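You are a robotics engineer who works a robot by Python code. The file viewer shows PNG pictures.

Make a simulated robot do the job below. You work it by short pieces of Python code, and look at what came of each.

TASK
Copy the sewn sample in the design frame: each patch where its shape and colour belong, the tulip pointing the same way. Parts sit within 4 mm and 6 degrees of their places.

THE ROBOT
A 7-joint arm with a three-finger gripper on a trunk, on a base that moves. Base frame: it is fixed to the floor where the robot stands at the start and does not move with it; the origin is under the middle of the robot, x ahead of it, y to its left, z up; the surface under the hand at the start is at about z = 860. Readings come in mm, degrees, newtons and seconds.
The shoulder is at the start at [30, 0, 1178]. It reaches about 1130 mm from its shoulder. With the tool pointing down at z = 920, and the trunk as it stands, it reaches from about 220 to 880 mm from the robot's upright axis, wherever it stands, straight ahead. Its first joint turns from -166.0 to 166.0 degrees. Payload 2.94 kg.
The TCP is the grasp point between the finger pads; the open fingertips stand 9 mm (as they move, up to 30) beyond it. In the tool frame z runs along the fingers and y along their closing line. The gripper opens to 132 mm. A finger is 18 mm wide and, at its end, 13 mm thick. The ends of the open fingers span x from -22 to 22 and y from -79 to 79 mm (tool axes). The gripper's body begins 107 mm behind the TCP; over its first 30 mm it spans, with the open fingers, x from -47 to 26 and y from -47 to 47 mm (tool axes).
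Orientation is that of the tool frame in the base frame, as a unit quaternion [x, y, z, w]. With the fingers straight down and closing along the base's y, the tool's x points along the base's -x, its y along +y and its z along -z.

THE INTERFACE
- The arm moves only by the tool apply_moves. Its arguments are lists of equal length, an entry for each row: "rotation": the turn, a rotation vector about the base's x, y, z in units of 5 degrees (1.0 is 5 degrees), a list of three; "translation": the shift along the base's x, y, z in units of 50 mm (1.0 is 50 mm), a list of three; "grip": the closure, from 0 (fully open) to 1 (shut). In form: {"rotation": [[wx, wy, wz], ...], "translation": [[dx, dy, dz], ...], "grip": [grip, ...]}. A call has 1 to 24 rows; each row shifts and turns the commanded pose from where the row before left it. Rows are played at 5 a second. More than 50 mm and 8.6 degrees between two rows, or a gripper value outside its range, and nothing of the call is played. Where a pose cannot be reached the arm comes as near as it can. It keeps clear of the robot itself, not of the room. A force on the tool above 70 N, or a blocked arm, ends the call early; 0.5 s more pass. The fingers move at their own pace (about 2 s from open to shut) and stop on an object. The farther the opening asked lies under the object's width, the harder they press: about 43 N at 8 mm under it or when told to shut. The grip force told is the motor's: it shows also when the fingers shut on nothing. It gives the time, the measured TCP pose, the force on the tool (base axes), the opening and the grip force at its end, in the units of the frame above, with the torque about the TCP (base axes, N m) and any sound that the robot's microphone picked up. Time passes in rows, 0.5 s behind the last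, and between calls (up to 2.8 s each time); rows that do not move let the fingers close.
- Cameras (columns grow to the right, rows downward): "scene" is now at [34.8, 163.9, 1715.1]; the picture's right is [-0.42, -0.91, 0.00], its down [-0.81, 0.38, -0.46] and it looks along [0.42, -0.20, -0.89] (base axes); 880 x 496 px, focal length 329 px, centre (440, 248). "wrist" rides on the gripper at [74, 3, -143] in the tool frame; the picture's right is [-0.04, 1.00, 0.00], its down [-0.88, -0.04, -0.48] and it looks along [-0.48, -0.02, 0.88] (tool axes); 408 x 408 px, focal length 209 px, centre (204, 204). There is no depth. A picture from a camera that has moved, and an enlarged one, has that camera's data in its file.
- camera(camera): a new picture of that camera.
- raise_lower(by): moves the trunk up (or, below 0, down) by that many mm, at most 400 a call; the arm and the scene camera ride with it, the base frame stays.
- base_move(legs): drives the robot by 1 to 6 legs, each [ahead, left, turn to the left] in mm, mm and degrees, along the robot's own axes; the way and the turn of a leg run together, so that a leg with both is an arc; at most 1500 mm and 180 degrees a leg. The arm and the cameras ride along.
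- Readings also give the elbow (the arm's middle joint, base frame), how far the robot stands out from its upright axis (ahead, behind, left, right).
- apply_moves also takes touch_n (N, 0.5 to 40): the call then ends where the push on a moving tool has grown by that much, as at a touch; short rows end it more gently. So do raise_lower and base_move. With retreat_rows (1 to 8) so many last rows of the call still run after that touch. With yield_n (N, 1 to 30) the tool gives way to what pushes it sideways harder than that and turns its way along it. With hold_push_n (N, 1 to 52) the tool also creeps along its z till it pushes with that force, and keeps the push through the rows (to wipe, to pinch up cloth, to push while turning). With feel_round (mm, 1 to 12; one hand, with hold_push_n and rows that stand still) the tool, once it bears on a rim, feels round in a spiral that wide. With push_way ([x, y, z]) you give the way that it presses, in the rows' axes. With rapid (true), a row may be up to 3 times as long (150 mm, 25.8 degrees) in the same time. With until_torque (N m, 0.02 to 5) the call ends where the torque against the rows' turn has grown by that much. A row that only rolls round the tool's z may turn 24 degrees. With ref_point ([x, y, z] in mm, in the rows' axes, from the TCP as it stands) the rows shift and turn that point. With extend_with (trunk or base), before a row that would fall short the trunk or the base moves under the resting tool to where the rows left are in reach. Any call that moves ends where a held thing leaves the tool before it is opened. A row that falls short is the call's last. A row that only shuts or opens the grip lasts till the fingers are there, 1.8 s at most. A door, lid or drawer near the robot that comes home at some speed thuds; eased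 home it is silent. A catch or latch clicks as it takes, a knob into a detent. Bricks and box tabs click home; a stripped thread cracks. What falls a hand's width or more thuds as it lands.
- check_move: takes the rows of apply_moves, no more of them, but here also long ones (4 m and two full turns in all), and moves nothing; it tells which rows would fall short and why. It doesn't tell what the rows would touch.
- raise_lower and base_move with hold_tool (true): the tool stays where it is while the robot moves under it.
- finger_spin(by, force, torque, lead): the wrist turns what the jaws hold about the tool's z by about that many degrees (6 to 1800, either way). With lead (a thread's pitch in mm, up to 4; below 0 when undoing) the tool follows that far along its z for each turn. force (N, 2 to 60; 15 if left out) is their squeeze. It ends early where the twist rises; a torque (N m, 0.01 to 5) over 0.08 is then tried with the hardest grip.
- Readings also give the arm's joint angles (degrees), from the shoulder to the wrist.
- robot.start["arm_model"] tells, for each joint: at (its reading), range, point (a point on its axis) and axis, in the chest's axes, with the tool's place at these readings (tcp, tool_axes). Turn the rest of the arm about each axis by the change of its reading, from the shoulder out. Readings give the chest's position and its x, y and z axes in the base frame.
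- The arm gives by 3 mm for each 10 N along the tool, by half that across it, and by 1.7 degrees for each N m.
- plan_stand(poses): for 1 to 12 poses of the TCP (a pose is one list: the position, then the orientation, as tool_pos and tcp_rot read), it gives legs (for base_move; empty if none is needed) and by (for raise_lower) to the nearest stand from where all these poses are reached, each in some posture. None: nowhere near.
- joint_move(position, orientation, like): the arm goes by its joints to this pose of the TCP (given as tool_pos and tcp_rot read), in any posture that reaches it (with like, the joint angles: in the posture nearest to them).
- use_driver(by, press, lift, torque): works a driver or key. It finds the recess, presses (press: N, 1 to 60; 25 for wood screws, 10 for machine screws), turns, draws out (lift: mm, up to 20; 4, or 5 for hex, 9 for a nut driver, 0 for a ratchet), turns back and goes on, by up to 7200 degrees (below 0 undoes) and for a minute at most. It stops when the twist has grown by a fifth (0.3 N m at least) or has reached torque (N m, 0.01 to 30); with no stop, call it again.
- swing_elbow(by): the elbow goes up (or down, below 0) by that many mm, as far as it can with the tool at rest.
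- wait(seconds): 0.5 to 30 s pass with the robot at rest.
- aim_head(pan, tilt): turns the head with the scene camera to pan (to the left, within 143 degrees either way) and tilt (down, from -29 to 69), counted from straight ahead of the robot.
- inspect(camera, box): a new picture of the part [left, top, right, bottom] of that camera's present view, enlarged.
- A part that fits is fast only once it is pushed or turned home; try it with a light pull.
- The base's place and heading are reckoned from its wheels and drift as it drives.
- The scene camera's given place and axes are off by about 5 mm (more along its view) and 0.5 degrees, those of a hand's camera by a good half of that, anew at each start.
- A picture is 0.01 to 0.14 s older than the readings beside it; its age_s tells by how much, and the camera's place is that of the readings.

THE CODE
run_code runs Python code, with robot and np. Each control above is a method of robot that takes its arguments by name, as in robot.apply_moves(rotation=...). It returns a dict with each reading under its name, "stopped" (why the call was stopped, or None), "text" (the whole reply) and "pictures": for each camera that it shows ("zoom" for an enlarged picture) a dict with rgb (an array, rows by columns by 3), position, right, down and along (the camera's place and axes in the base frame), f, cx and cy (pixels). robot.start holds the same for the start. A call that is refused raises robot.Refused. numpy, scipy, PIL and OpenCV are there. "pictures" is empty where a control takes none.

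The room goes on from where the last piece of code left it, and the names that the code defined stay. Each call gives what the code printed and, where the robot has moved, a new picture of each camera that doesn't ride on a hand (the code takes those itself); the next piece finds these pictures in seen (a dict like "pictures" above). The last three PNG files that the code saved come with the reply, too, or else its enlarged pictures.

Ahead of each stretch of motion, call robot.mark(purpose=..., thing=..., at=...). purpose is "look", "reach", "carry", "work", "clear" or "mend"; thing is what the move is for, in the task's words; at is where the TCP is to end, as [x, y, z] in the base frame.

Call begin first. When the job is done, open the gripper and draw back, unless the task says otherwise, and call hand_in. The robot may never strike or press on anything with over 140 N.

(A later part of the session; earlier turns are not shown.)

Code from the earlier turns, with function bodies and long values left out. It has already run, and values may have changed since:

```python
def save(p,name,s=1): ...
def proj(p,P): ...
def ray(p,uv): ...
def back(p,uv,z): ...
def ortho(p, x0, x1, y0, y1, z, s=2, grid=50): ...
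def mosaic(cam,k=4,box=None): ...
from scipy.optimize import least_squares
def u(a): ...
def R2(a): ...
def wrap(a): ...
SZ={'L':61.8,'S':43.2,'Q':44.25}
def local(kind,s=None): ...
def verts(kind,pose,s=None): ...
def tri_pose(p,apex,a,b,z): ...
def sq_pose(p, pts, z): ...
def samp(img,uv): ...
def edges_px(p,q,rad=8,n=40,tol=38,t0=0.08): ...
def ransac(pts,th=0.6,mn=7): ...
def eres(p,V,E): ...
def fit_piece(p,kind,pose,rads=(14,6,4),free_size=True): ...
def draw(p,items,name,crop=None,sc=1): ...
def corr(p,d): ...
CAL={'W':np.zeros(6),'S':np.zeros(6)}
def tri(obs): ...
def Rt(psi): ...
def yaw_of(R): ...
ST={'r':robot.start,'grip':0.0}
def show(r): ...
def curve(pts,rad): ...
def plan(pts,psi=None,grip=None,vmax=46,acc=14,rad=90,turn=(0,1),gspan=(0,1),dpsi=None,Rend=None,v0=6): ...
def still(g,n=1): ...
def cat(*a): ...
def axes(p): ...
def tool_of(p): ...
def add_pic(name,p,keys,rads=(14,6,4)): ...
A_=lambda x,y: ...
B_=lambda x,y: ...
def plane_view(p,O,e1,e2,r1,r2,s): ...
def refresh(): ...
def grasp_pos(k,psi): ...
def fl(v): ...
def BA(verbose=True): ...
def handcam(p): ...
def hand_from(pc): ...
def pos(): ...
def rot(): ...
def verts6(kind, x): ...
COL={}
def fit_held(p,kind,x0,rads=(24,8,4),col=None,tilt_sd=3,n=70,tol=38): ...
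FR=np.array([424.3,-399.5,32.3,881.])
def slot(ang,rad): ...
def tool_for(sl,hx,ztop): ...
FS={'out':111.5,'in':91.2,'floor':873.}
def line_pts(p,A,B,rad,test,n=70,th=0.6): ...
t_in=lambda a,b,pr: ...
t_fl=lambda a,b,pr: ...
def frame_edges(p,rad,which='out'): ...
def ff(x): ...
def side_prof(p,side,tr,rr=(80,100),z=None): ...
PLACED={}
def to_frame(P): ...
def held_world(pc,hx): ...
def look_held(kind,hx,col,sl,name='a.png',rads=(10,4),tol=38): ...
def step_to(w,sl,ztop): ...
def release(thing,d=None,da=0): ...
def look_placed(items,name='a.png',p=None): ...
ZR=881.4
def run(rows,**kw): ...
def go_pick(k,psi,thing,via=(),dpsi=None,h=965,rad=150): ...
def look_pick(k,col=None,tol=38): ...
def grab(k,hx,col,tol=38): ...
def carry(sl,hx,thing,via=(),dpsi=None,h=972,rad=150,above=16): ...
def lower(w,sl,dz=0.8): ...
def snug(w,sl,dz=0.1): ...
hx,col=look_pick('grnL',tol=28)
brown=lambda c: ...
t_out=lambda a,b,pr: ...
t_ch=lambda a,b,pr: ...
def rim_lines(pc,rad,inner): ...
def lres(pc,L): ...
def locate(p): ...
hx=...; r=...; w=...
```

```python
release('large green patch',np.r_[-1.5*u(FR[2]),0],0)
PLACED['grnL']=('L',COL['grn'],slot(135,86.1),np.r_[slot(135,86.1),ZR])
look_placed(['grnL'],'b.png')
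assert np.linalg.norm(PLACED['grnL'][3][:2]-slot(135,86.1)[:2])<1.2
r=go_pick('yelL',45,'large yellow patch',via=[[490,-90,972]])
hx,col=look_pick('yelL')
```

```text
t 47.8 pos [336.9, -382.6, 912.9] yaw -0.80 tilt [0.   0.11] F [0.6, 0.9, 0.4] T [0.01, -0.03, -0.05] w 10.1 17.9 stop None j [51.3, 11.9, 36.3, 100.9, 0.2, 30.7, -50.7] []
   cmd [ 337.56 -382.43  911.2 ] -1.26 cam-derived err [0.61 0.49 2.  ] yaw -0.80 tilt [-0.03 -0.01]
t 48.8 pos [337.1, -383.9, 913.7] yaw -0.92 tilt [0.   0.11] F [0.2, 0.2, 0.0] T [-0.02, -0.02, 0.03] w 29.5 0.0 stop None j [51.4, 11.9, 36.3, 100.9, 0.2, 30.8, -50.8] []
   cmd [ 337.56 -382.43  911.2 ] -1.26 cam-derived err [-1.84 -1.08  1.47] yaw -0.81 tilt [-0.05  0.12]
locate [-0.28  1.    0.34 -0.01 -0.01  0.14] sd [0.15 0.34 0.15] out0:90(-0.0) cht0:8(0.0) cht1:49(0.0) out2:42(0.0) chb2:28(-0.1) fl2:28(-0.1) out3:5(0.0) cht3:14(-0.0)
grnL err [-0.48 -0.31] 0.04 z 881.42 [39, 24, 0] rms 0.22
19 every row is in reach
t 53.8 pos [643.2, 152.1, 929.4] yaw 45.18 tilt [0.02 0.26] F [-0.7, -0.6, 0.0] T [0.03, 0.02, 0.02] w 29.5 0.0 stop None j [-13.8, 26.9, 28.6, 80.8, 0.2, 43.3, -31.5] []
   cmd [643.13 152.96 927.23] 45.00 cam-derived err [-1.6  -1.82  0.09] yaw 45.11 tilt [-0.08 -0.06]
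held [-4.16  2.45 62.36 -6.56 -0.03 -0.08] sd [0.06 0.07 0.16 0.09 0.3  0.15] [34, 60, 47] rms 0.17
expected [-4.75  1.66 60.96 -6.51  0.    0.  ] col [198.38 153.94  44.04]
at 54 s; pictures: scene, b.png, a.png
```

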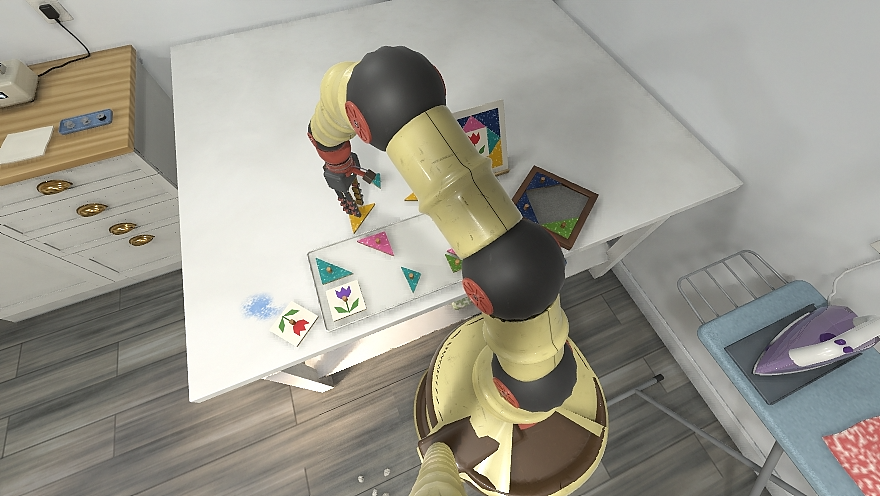

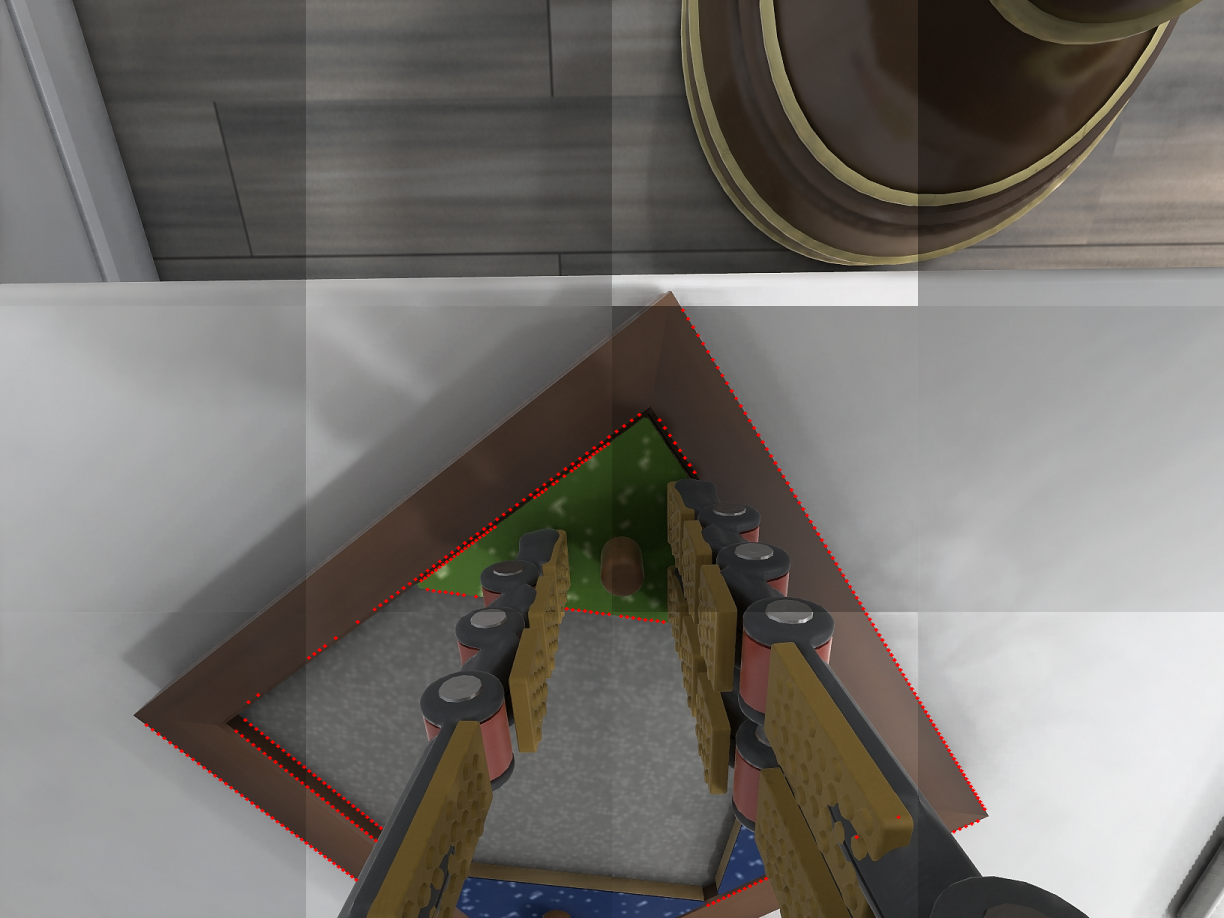

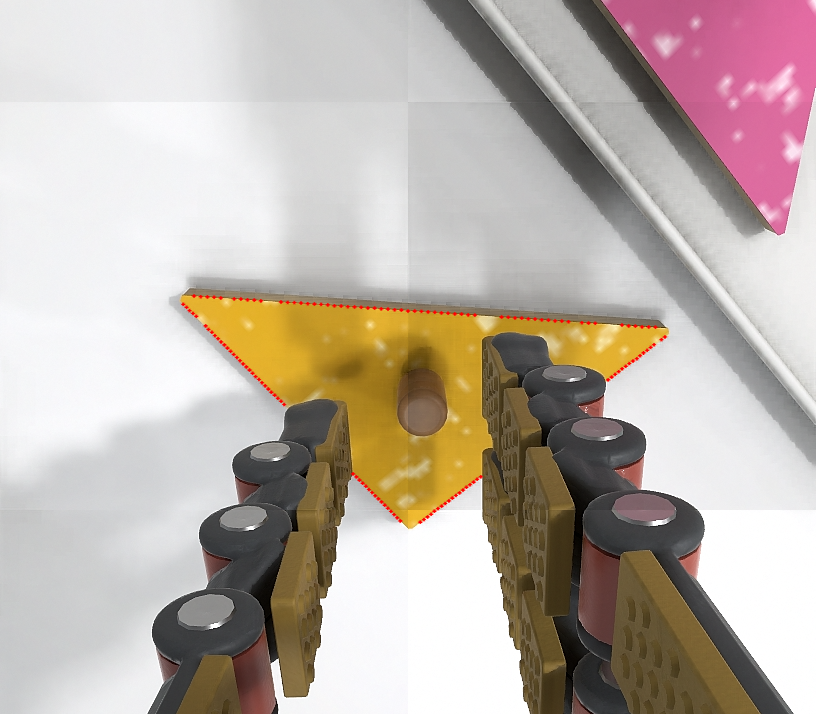

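```python
COL['yel']=col; KN=np.array([-2.15,1.5,33.4])
hx=grab('yelL',hx,col)
r=carry(slot(-135,84.0),hx,'large yellow patch',via=[[505,-110,972]])
hx,w=look_held('L',hx,col,slot(-135,86.1))
```

```text
d [  0.75   2.1  -28.96]
t 55.9 pos [643.6, 151.6, 899.9] yaw 45.03 tilt [-0.15  0.06] F [0.1, 0.4, -0.1] T [0.04, -0.02, -0.03] w 10.3 19.3 stop None j [-13.9, 29.3, 29.6, 79.8, 0.2, 41.1, -31.4] []
   cmd [643.88 155.06 898.27] 45.00 cam-derived err [-2.   -2.22  0.46] yaw 45.18 tilt [-0.15  0.03]
held [-2.67  1.45 32.67 -5.1   0.01 -0.09] sd [0.06 0.24 0.15 0.29 0.92 0.22] [35, 43, 38] rms 0.20
24 every row is in reach
t 61.9 pos [404.3, -478.8, 930.2] yaw -97.38 tilt [0. 0.] F [0.8, 0.8, -0.5] T [-0.03, 0.03, -0.04] w 10.3 18.3 stop None j [52.0, 23.8, 30.4, 83.8, 0.1, 41.6, 45.4] []
   cmd [ 405.32 -478.4   928.47] -97.47 cam-derived err [ 2.36  0.81 -0.08] yaw -97.45 tilt [-0.01  0.04]
locate [-1.37 -0.13 -1.87 -0.08  0.04  0.14] sd [0.19 0.18 0.09] out0:24(0.0) cht0:23(-0.1) out1:70(0.0) cht1:35(-0.2) out2:69(0.0) cht2:36(-0.0) out3:29(0.0) cht3:28(-0.0)
held [-2.16  1.44 31.72 -4.98  0.49 -0.06] sd [0.07 0.67 0.21 0.77 2.53 0.46] [28, 45, 35] rms 0.18
hx [-2.16  1.56 31.68 -5.13  0.01  0.  ] rms 0.18 hand-cmd [1.34 1.88 1.68] -0.04
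piece [ 407.92 -478.88  898.47 -102.64] err to slot (frame axes) [5.01 3.1 ] -0.07 corner z [898.5  898.46 898.46]
at 62 s; pictures: scene, b.png, a.png
```

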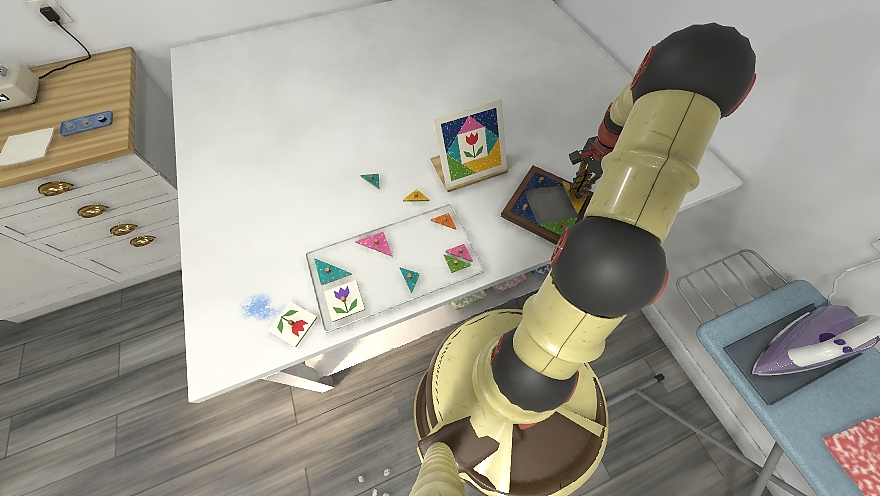

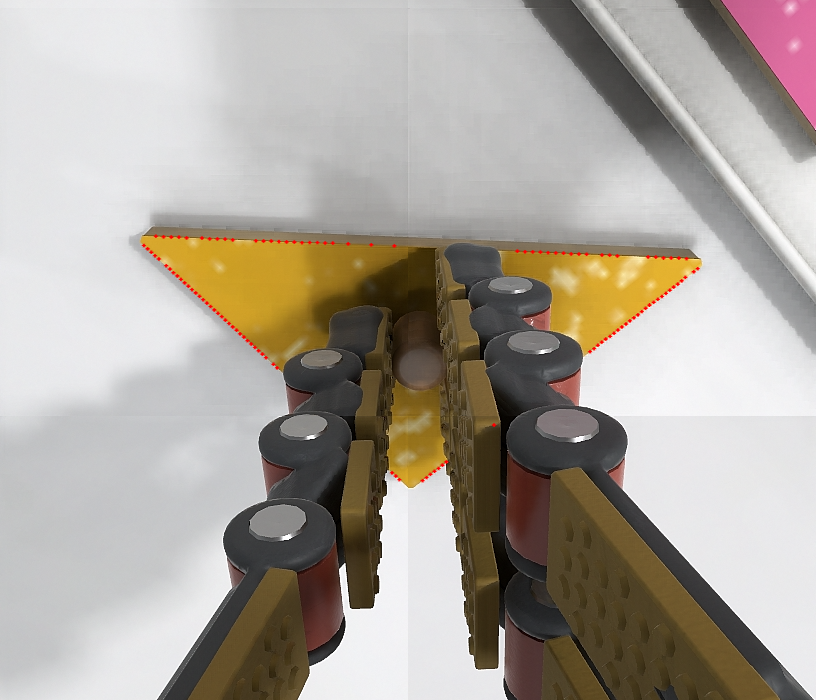

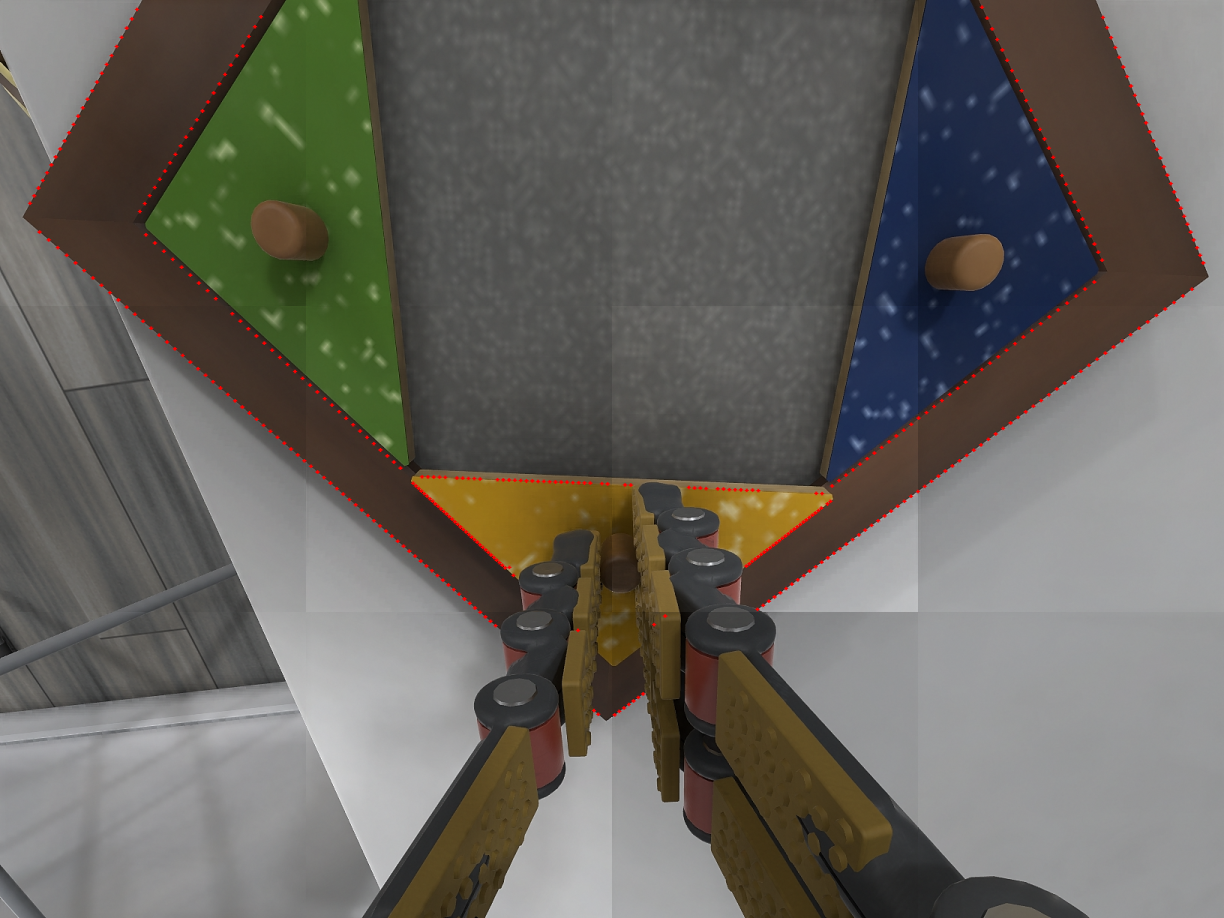

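```python
look_placed(['grnL','navy1'],'b.png',ST['p'])
r=lower(w,slot(-135,84.2))
hx,w=look_held('L',hx,col,slot(-135,86.1),rads=(4,3))
if not r['stopped'] and w[2]<ZR+2.5:
    r=snug(w,slot(-135,86.9),0.3)
    hx,w=look_held('L',hx,col,slot(-135,86.1),rads=(4,3))
```

```text
locate [-1.37 -0.13 -1.87 -0.08  0.04  0.14] sd [0.19 0.18 0.09] out0:24(0.0) cht0:23(-0.1) out1:70(0.0) cht1:35(-0.2) out2:69(0.0) cht2:36(-0.0) out3:29(0.0) cht3:28(-0.0)
grnL err [-0.33 -0.48] -0.02 z 880.77 [59, 24, 40] rms 0.12
navy1 err [-0.16  0.01] -0.02 z 881.66 [41, 49, 56] rms 0.17
lower [ -2.15  -3.45 -16.27] 0.06907880454741644
t 63.4 pos [403.0, -483.5, 914.8] yaw -97.38 tilt [0. 0.] F [-0.3, 0.1, 0.5] T [0.0, 0.0, 0.02] w 10.3 18.7 stop None j [52.5, 25.3, 31.0, 83.1, 0.1, 40.3, 44.9] []
   cmd [ 403.17 -481.84  912.2 ] -97.40 cam-derived err [ 1.55  0.44 -0.14] yaw -97.45 tilt [-0.08  0.08]
locate [ 0.01  0.11 -0.33 -0.08 -0.18  0.14] sd [0.48 0.18 0.17] chb0:8(-0.5) out1:69(0.0) cht1:47(0.1) out2:62(-0.2) cht2:51(0.5) chb3:7(2.4)
held [-2.44  1.55 32.11 -5.23 -0.17  0.04] sd [0.07 0.52 0.24 0.63 2.02 0.39] [34, 46, 34] rms 0.15
hx [-2.45  1.51 32.13 -5.17 -0.    0.01] rms 0.15 hand-cmd [1.11 0.44 0.39] -0.21
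piece [ 405.3  -484.01  880.46 -102.79] err to slot (frame axes) [0.04 0.17] -0.22 corner z [880.48 880.15 880.75]
snug [-0.12 -0.95  1.24] 0.21884359558225697
t 64.0 pos [403.0, -483.6, 915.4] yaw -97.13 tilt [-0.08  0.09] F [0.1, 0.3, 0.3] T [0.02, -0.01, -0.02] w 10.3 18.4 stop None j [52.5, 25.3, 30.9, 83.0, 0.1, 40.6, 44.4] []
   cmd [ 403.05 -482.8   913.44] -97.18 cam-derived err [ 0.81 -0.11  0.92] yaw -96.93 tilt [-0.04  0.07]
locate [-0.07 -1.32 -1.08 -0.04  0.02  0.14] sd [0.18 0.16 0.09] out0:9(0.1) cht0:18(-0.1) out1:69(0.0) cht1:32(-0.1) out2:63(0.0) cht2:48(-0.0) out3:7(0.0) cht3:23(-0.0)
held [-2.42  1.55 32.07 -5.23 -0.16  0.05] sd [0.07 0.64 0.28 0.75 2.44 0.37] [28, 45, 35] rms 0.14
hx [-2.42  1.5  32.09 -5.18 -0.    0.03] rms 0.14 hand-cmd [1.14 1.5  1.37] 0.19
piece [ 405.36 -483.86  882.73 -102.17] err to slot (frame axes) [0.18 0.26] 0.39 corner z [882.69 882.68 882.81]
at 64 s; pictures: scene, b.png, a.png
```

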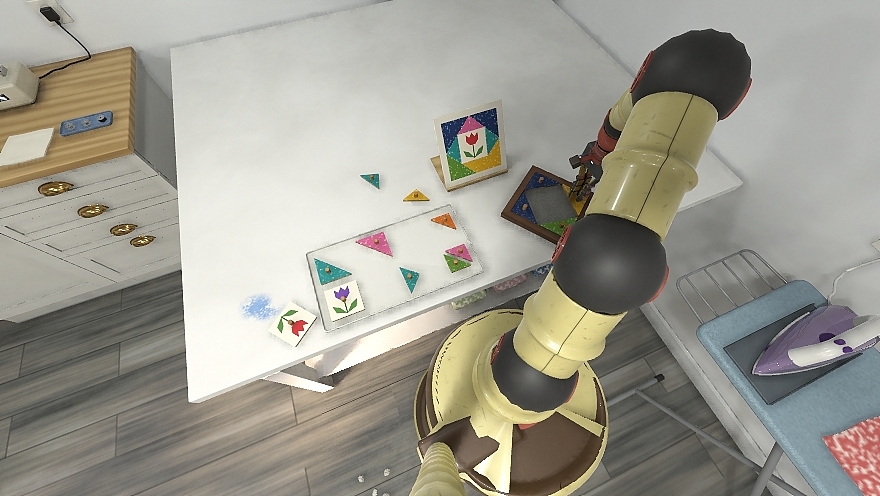

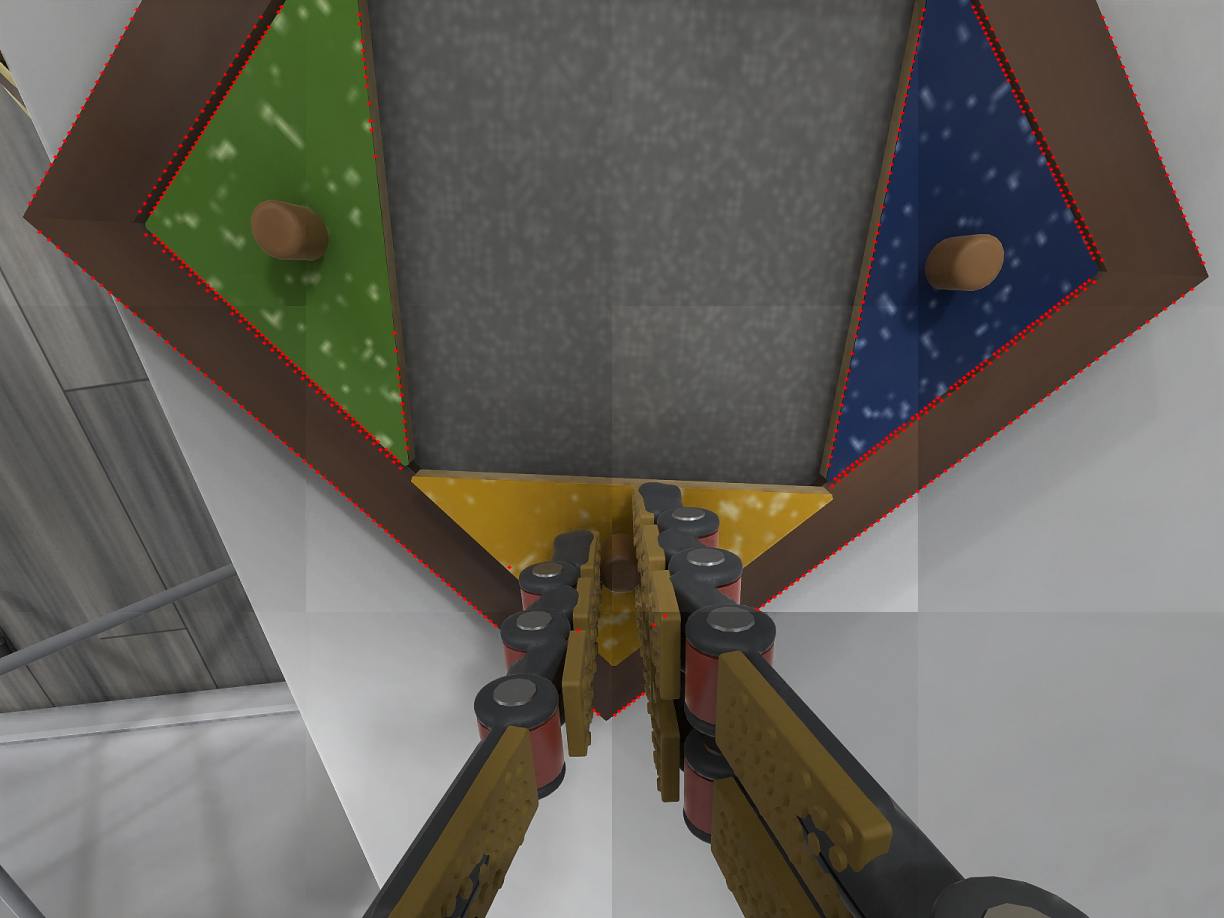

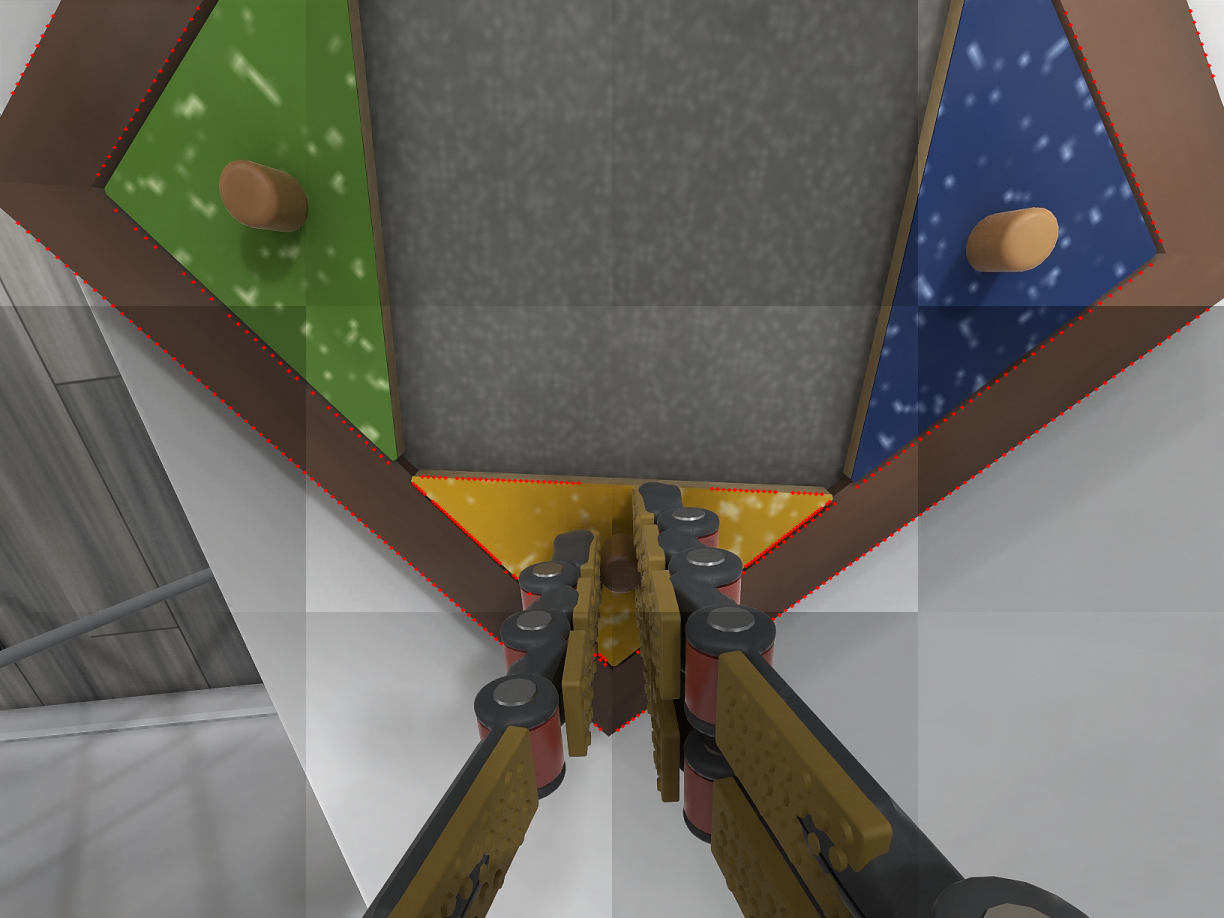

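```python
def locate(p):
    e0=np.array([-0.8,0,-0.9,-0.05,0,0.1]); e=e0.copy()
    for rad,inner in ((20,0),(11,0),(6,1),(5,2)):
        L=rim_lines(corr(p,CAL['W']+e),rad,inner)
        o=least_squares(lambda e:np.r_[lres(corr(p,CAL['W']+e),L),(e-e0)[:3]/1.2,(e-e0)[3:]/0.15],e,loss='cauchy' if inner else 'soft_l1'); e=o.x
    sd=np.sqrt(np.diag(np.linalg.pinv(o.jac.T@o.jac))); pc=corr(p,CAL['W']+e)
    print('locate',e,'sd',sd[:3],' '.join('%s:%d(%.1f)'%(x[4],len(x[2]),lres(pc,[x]).mean()/x[3]) for x in L))
    return pc,[x[2] for x in L]
release('large yellow patch',[0,-0.2,-1.5],-0.2)
PLACED['yelL']=('L',COL['yel'],slot(-135,86.1),np.r_[slot(-135,86.1),ZR])
look_placed(['yelL'],'b.png')
assert np.linalg.norm(PLACED['yelL'][3][:2]-slot(-135,86.1)[:2])<1.2
KN=np.array([-2.15,1.5,33.2])
r=go_pick('pinkS',-72,'small pink patch')
hx,col=look_pick('pinkS')
```

```text
t 64.6 pos [402.3, -484.8, 914.9] yaw -97.13 tilt [-0.08  0.09] F [1.3, 0.8, 0.5] T [0.0, -0.03, -0.02] w 10.3 18.8 stop None j [52.6, 25.4, 30.9, 83.0, 0.1, 40.5, 44.3] []
   cmd [ 403.05 -483.    911.94] -97.38 cam-derived err [ 0.1  -0.64  1.93] yaw -96.95 tilt [-0.03  0.14]
t 65.5 pos [402.0, -484.6, 913.0] yaw -97.13 tilt [-0.15  0.17] F [0.0, -0.3, 0.0] T [0.01, 0.0, -0.04] w 29.6 0.0 stop None j [52.6, 25.5, 30.8, 82.9, 0.1, 40.6, 44.4] []
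   cmd [ 403.05 -483.    911.94] -97.38 cam-derived err [ 0.14 -0.71  0.29] yaw -96.94 tilt [-0.18  0.19]
locate [-0.02 -0.91 -2.29 -0.07  0.08  0.23] sd [0.16 0.15 0.08] out0:9(0.0) cht0:17(-0.1) out1:71(0.0) cht1:46(-0.1) out2:65(0.0) cht2:50(-0.0) out3:5(-0.0) cht3:22(-0.0)
yelL err [-0.11  0.06] 0.02 z 881.22 [22, 42, 37] rms 0.19
14 every row is in reach
t 69.5 pos [392.8, -74.1, 933.5] yaw -72.02 tilt [-0.13 -0.19] F [-0.2, 0.1, -0.1] T [0.0, 0.02, 0.01] w 29.6 0.0 stop None j [11.6, -4.2, 41.0, 117.4, -0.3, 25.8, 60.5] []
   cmd [393.63 -73.92 931.62] -72.00 cam-derived err [0.33 0.97 1.48] yaw -71.77 tilt [-0.24 -0.04]
held [-4.84  0.85 64.19 24.09  0.1  -0.1 ] sd [0.09 0.05 0.27 0.09 0.28 0.27] [38, 60, 38] rms 0.17
expected [-3.09  1.17 62.76 24.08  0.    0.  ] col [171.45  89.89 121.14]
at 70 s; pictures: scene, b.png, a.png
```

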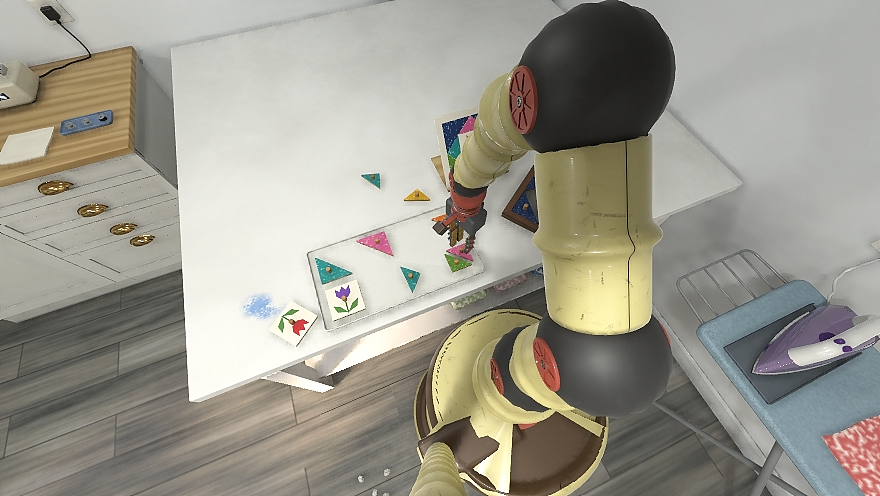

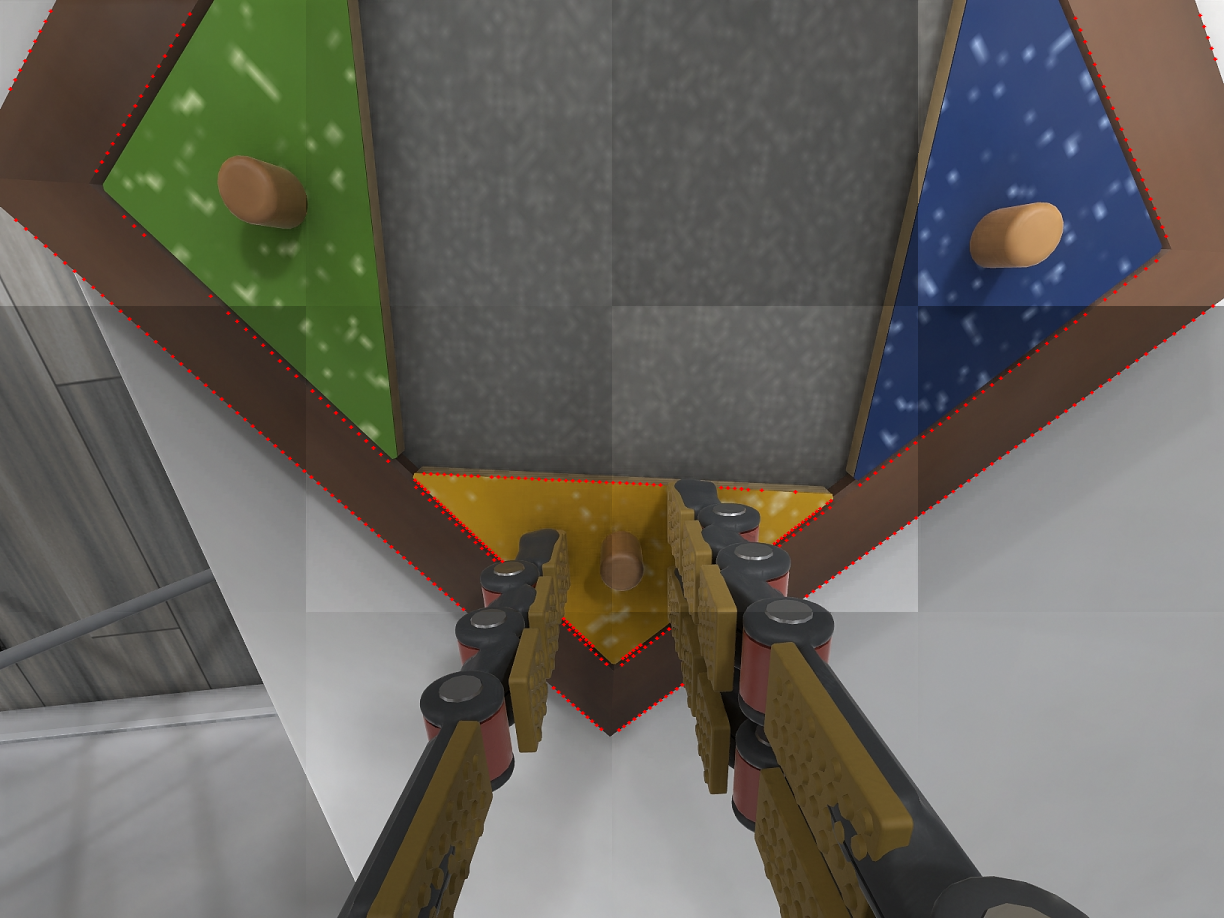

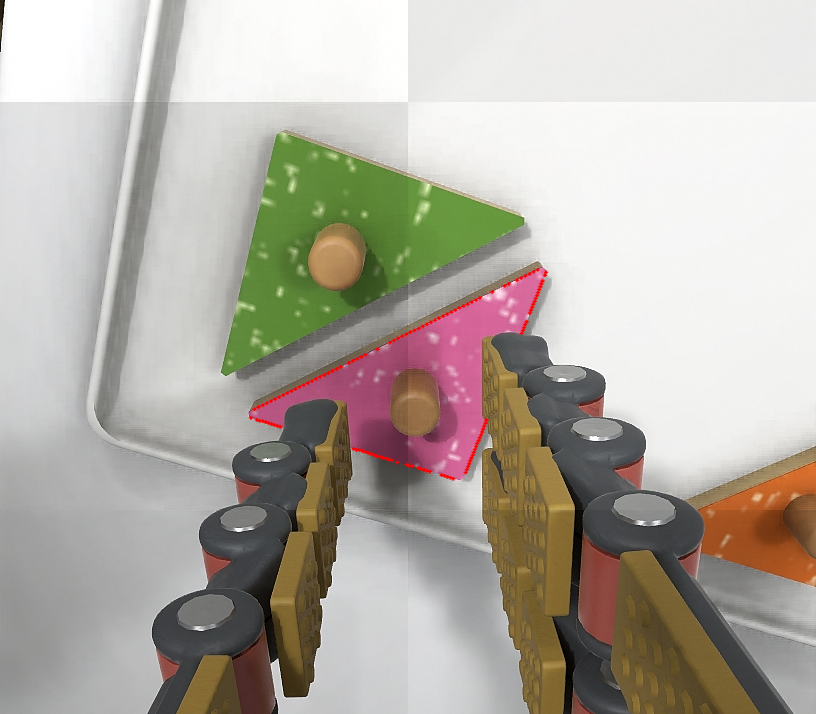

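```python
SZ['S']=43.94; SZ['Q']=44.56; COL['pink']=col
hx,E=fit_held(ST['p'],'S',hx,rads=(4,),col=col,tilt_sd=0.3)
def look_held(kind,hx,col,sl,name='a.png',rads=(5,3),tol=38,p=None):
    p=mosaic('wrist',4,[0,0,408,306]) if p is None else p; pc,Eo=locate(p); h0=np.array(hx)
    hf,E=fit_held(p,kind,hx,rads=rads,col=col,tol=tol)
    h=handcam(p)
    o=least_squares(lambda x:np.r_[eres(h,verts6(kind,x),E)/2.5,x[4]/0.3,x[5]/0.7,(x[0]+2.17)/0.15,(x[1]-1.53)/0.15],hf,loss='soft_l1'); hx=o.x
    w,T,R=held_world(pc,hx); V=T+R.apply(verts6(kind,hx))
    print('hx',hx,'rms %.2f'%np.sqrt((eres(h,verts6(kind,hx),E)**2).mean()),'hand-cmd',T-pos(),'%.2f'%wrap(yaw_of(R)-yaw_of(rot())))
    print('piece',w,'err to slot (frame axes)',to_frame(w)-to_frame(sl),'%.2f'%wrap(w[3]-sl[2]),'corner z',V[:,2])
    draw(p,[Eo,E],name,None,0.75); ST['p']=p; ST['pc']=pc
    return hx,w
hx=grab('pinkS',hx,col)
r=carry(slot(0,59.0),hx,'small pink patch')
hx,w=look_held('S',hx,col,slot(0,61.3),rads=(8,4))
```

```text
held [-4.58  0.86 63.48 24.11  0.12 -0.17] sd [0.09 0.04 0.26 0.08 0.26 0.26] [39, 59, 37] rms 0.18
d [  0.14  -2.51 -30.28]
t 72.1 pos [392.9, -77.4, 904.0] yaw -72.02 tilt [-0.13 -0.19] F [-0.2, -0.2, 0.2] T [0.01, 0.01, 0.02] w 10.7 18.8 stop None j [12.2, -1.1, 43.5, 116.0, -0.4, 21.6, 60.0] []
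   cmd [393.78 -76.43 901.34] -72.00 cam-derived err [-0.46 -0.54 -0.06] yaw -71.72 tilt [-0.21 -0.1 ]
held [-2.55  1.52 30.92 35.07  0.17 -0.13] sd [0.18 0.09 0.62 0.25 0.84 0.98] [23, 42, 13] rms 0.24
13 every row is in reach
t 75.8 pos [470.7, -370.1, 928.5] yaw -2.41 tilt [0. 0.] F [-0.4, -0.8, -0.6] T [0.04, 0.0, 0.0] w 10.7 19.1 stop None j [40.2, 19.9, 32.7, 88.3, 0.3, 38.9, -38.1] []
   cmd [ 471.88 -369.    926.72] -2.64 cam-derived err [-1.11  0.7  -0.22] yaw -2.29 tilt [-0.03  0.04]
locate [-3.02  0.75 -0.8  -0.04  0.1   0.11] sd [0.2  0.15 0.06] out0:52(-0.0) cht0:48(-0.0) chb0:5(2.1) out1:21(0.1) cht1:38(-0.1) out2:77(0.0) cht2:66(-0.0) out3:48(-0.0) cht3:32(-0.0)
held [-2.53  1.59 30.5  35.34  0.83  0.1 ] sd [0.38 0.17 1.33 0.52 1.26 1.81] [23, 30, 14] rms 0.23
hx [-2.26  1.57 30.07 35.18  0.04  0.27] rms 0.42 hand-cmd [-1.02 -1.98  0.98] 0.35
piece [ 473.18 -369.45  897.62   32.89] err to slot (frame axes) [-3.41 -0.42] 0.46 corner z [897.56 897.85 897.46]
at 76 s; pictures: scene, b.png, a.png
```

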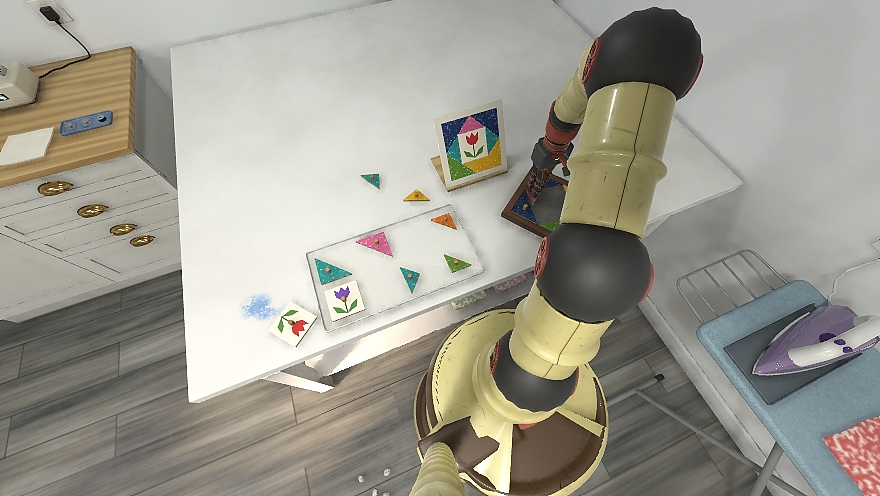

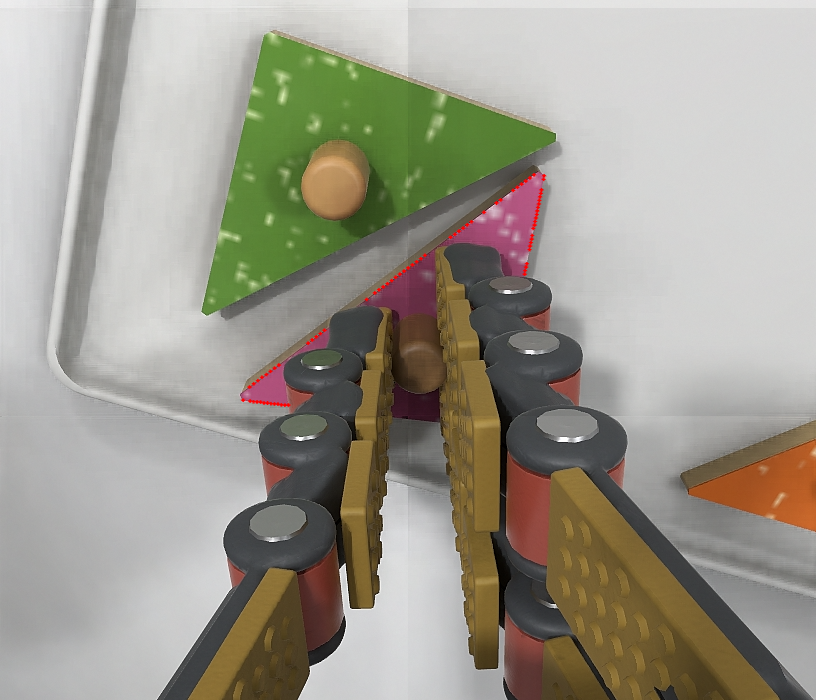

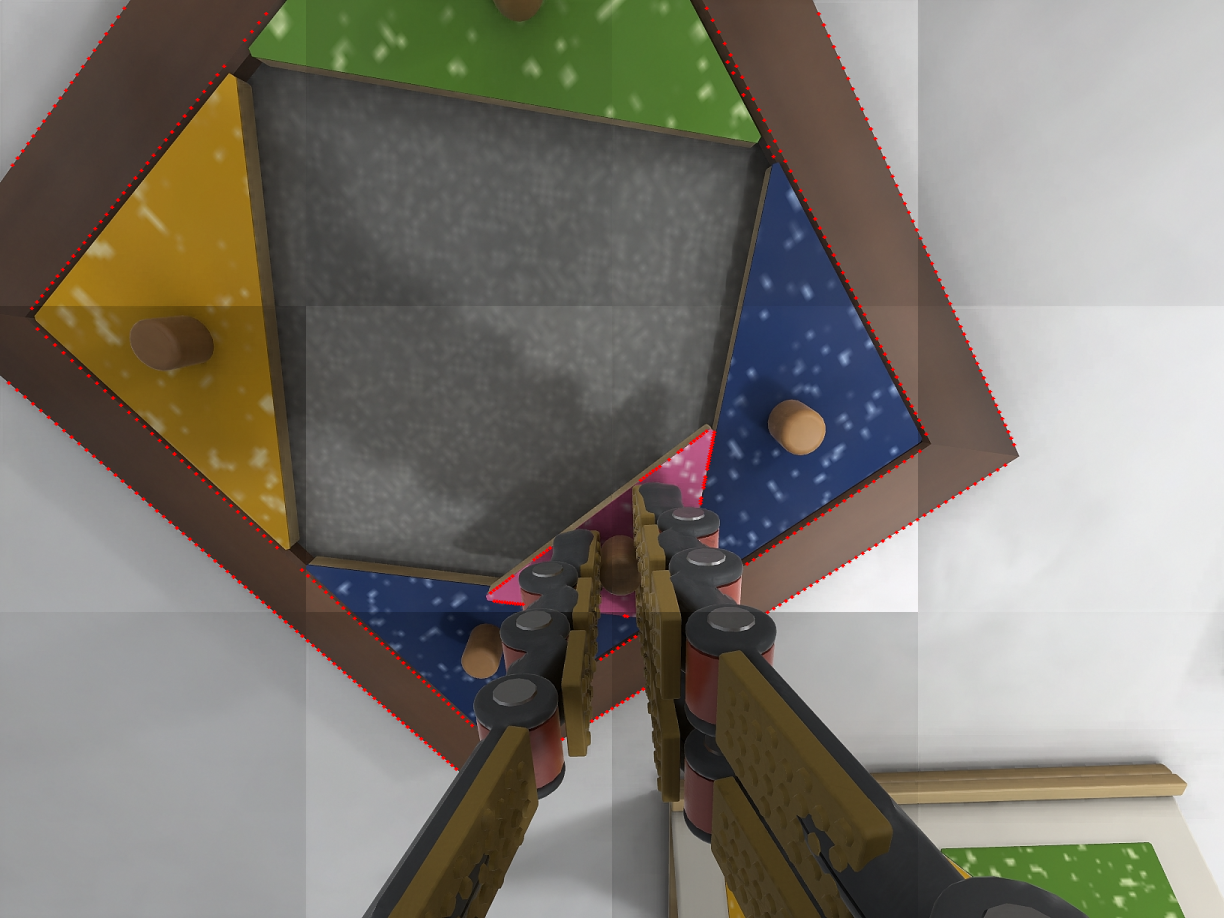

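```python
def look_held(kind,hx,col,sl,name='a.png',rads=(5,3),tol=38,p=None):
    p=mosaic('wrist',4,[0,0,408,306]) if p is None else p; pc,Eo=locate(p); h0=np.array(hx)
    hf,E=fit_held(p,kind,hx,rads=rads,col=col,tol=tol)
    h=handcam(p)
    o=least_squares(lambda x:np.r_[eres(h,verts6(kind,x),E)/1.5,x[4]/0.3,x[5]/0.7,(x[0]+2.2)/0.3,(x[1]-1.53)/0.3],hf,loss='soft_l1'); hx=o.x
    w,T,R=held_world(pc,hx); V=T+R.apply(verts6(kind,hx)); ST['off']=T-pos()
    print('hx',hx,'rms %.2f'%np.sqrt((eres(h,verts6(kind,hx),E)**2).mean()),'hand-cmd',T-pos(),'%.2f'%wrap(yaw_of(R)-yaw_of(rot())))
    print('piece',w,'err to slot (frame axes)',to_frame(w)-to_frame(sl),'%.2f'%wrap(w[3]-sl[2]),'corner z',V[:,2])
    draw(p,[Eo,E],name,None,0.75); ST['p']=p; ST['pc']=pc
    return hx,w
hx,w=look_held('S',hx,col,slot(0,61.3),p=ST['p'])
look_placed(['navy2','yelL'],'b.png',ST['p'])
r=lower(w,slot(0,58.8))
hx,w=look_held('S',hx,col,slot(0,61.3))
if not r['stopped'] and w[2]<ZR+2.5:
    r=snug(w,slot(0,61.6),0.2)
    hx,w=look_held('S',hx,col,slot(0,61.3))
```

```text
locate [-3.02  0.75 -0.8  -0.04  0.1   0.11] sd [0.2  0.15 0.06] out0:52(-0.0) cht0:48(-0.0) chb0:5(2.1) out1:21(0.1) cht1:38(-0.1) out2:77(0.0) cht2:66(-0.0) out3:48(-0.0) cht3:32(-0.0)
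held [-1.79  1.43 28.79 36.13  0.87  4.41] sd [0.43 0.13 1.38 0.51 1.06 1.51] [24, 30, 17] rms 0.27
hx [-2.42  1.67 30.7  35.37 -0.06  1.13] rms 0.41 hand-cmd [-1.02 -1.98  0.98] 0.35
piece [ 473.35 -369.36  896.99   33.08] err to slot (frame axes) [-3.21 -0.43] 0.65 corner z [896.54 897.73 896.71]
locate [-3.02  0.75 -0.8  -0.04  0.1   0.11] sd [0.2  0.15 0.06] out0:52(-0.0) cht0:48(-0.0) chb0:5(2.1) out1:21(0.1) cht1:38(-0.1) out2:77(0.0) cht2:66(-0.0) out3:48(-0.0) cht3:32(-0.0)
navy2 err [-1.1   0.15] -0.04 z 881.27 [43, 40, 41] rms 0.13
yelL err [-0.26 -0.03] -0.04 z 880.93 [56, 55, 51] rms 0.10
lower [  0.37   0.75 -14.79] -0.6453115533192602
t 77.3 pos [471.2, -369.2, 912.9] yaw -2.86 tilt [-0.11  0.23] F [0.0, 0.2, -0.7] T [0.05, -0.02, -0.04] w 10.7 19.4 stop None j [40.1, 20.9, 33.3, 88.0, 0.3, 37.7, -37.5] []
   cmd [ 472.24 -368.26  911.92] -3.28 cam-derived err [-1.55  0.66  0.64] yaw -2.67 tilt [-0.04  0.19]
locate [-1.95  0.69 -0.51  0.02 -0.01  0.18] sd [0.18 0.14 0.05] out0:50(-0.0) cht0:46(-0.1) chb0:8(3.1) out1:8(0.1) cht1:32(-0.1) out2:70(0.0) cht2:65(-0.0) out3:48(-0.0) cht3:35(-0.1) chb3:6(3.9)
held [-2.65  1.63 30.85 35.28  0.53  0.03] sd [0.38 0.17 1.3  0.52 1.26 1.85] [26, 22, 15] rms 0.17
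hx [-2.57  1.63 30.81 35.18  0.04  0.14] rms 0.21 hand-cmd [-1.48 -1.26  1.47] 0.50
piece [ 473.38 -367.92  882.58   32.4 ] err to slot (frame axes) [-2.42  0.76] -0.04 corner z [882.55 882.82 882.36]
snug [ 2.7   0.81 -0.98] 0.03561305929721925
t 78.2 pos [473.7, -369.1, 912.0] yaw -2.86 tilt [-0.11  0.23] F [-1.0, -0.2, -0.2] T [-0.01, 0.01, -0.02] w 10.7 19.3 stop None j [39.9, 21.2, 33.3, 87.8, 0.3, 37.7, -37.4] []
   cmd [ 474.95 -367.44  910.95] -3.25 cam-derived err [-1.98  0.76  0.21] yaw -2.68 tilt [-0.21  0.21]
locate [-2.29  0.08 -0.76 -0.1  -0.    0.17] sd [0.19 0.14 0.05] out0:49(-0.0) cht0:45(-0.0) chb0:5(3.6) cht1:28(-0.0) out2:69(0.0) cht2:63(0.0) out3:47(-0.0) cht3:34(-0.0)
held [-2.37  1.55 30.52 35.36 -0.43  2.31] sd [0.38 0.15 1.27 0.52 1.17 1.63] [26, 27, 16] rms 0.23
hx [-2.52  1.62 30.82 35.2  -0.05  0.69] rms 0.34 hand-cmd [-2.28 -1.44  1.12] 0.47
piece [ 475.21 -367.29  881.25   32.42] err to slot (frame axes) [-0.53  0.32] -0.01 corner z [880.95 881.84 880.96]
at 78 s; pictures: scene, b.png, a.png
```

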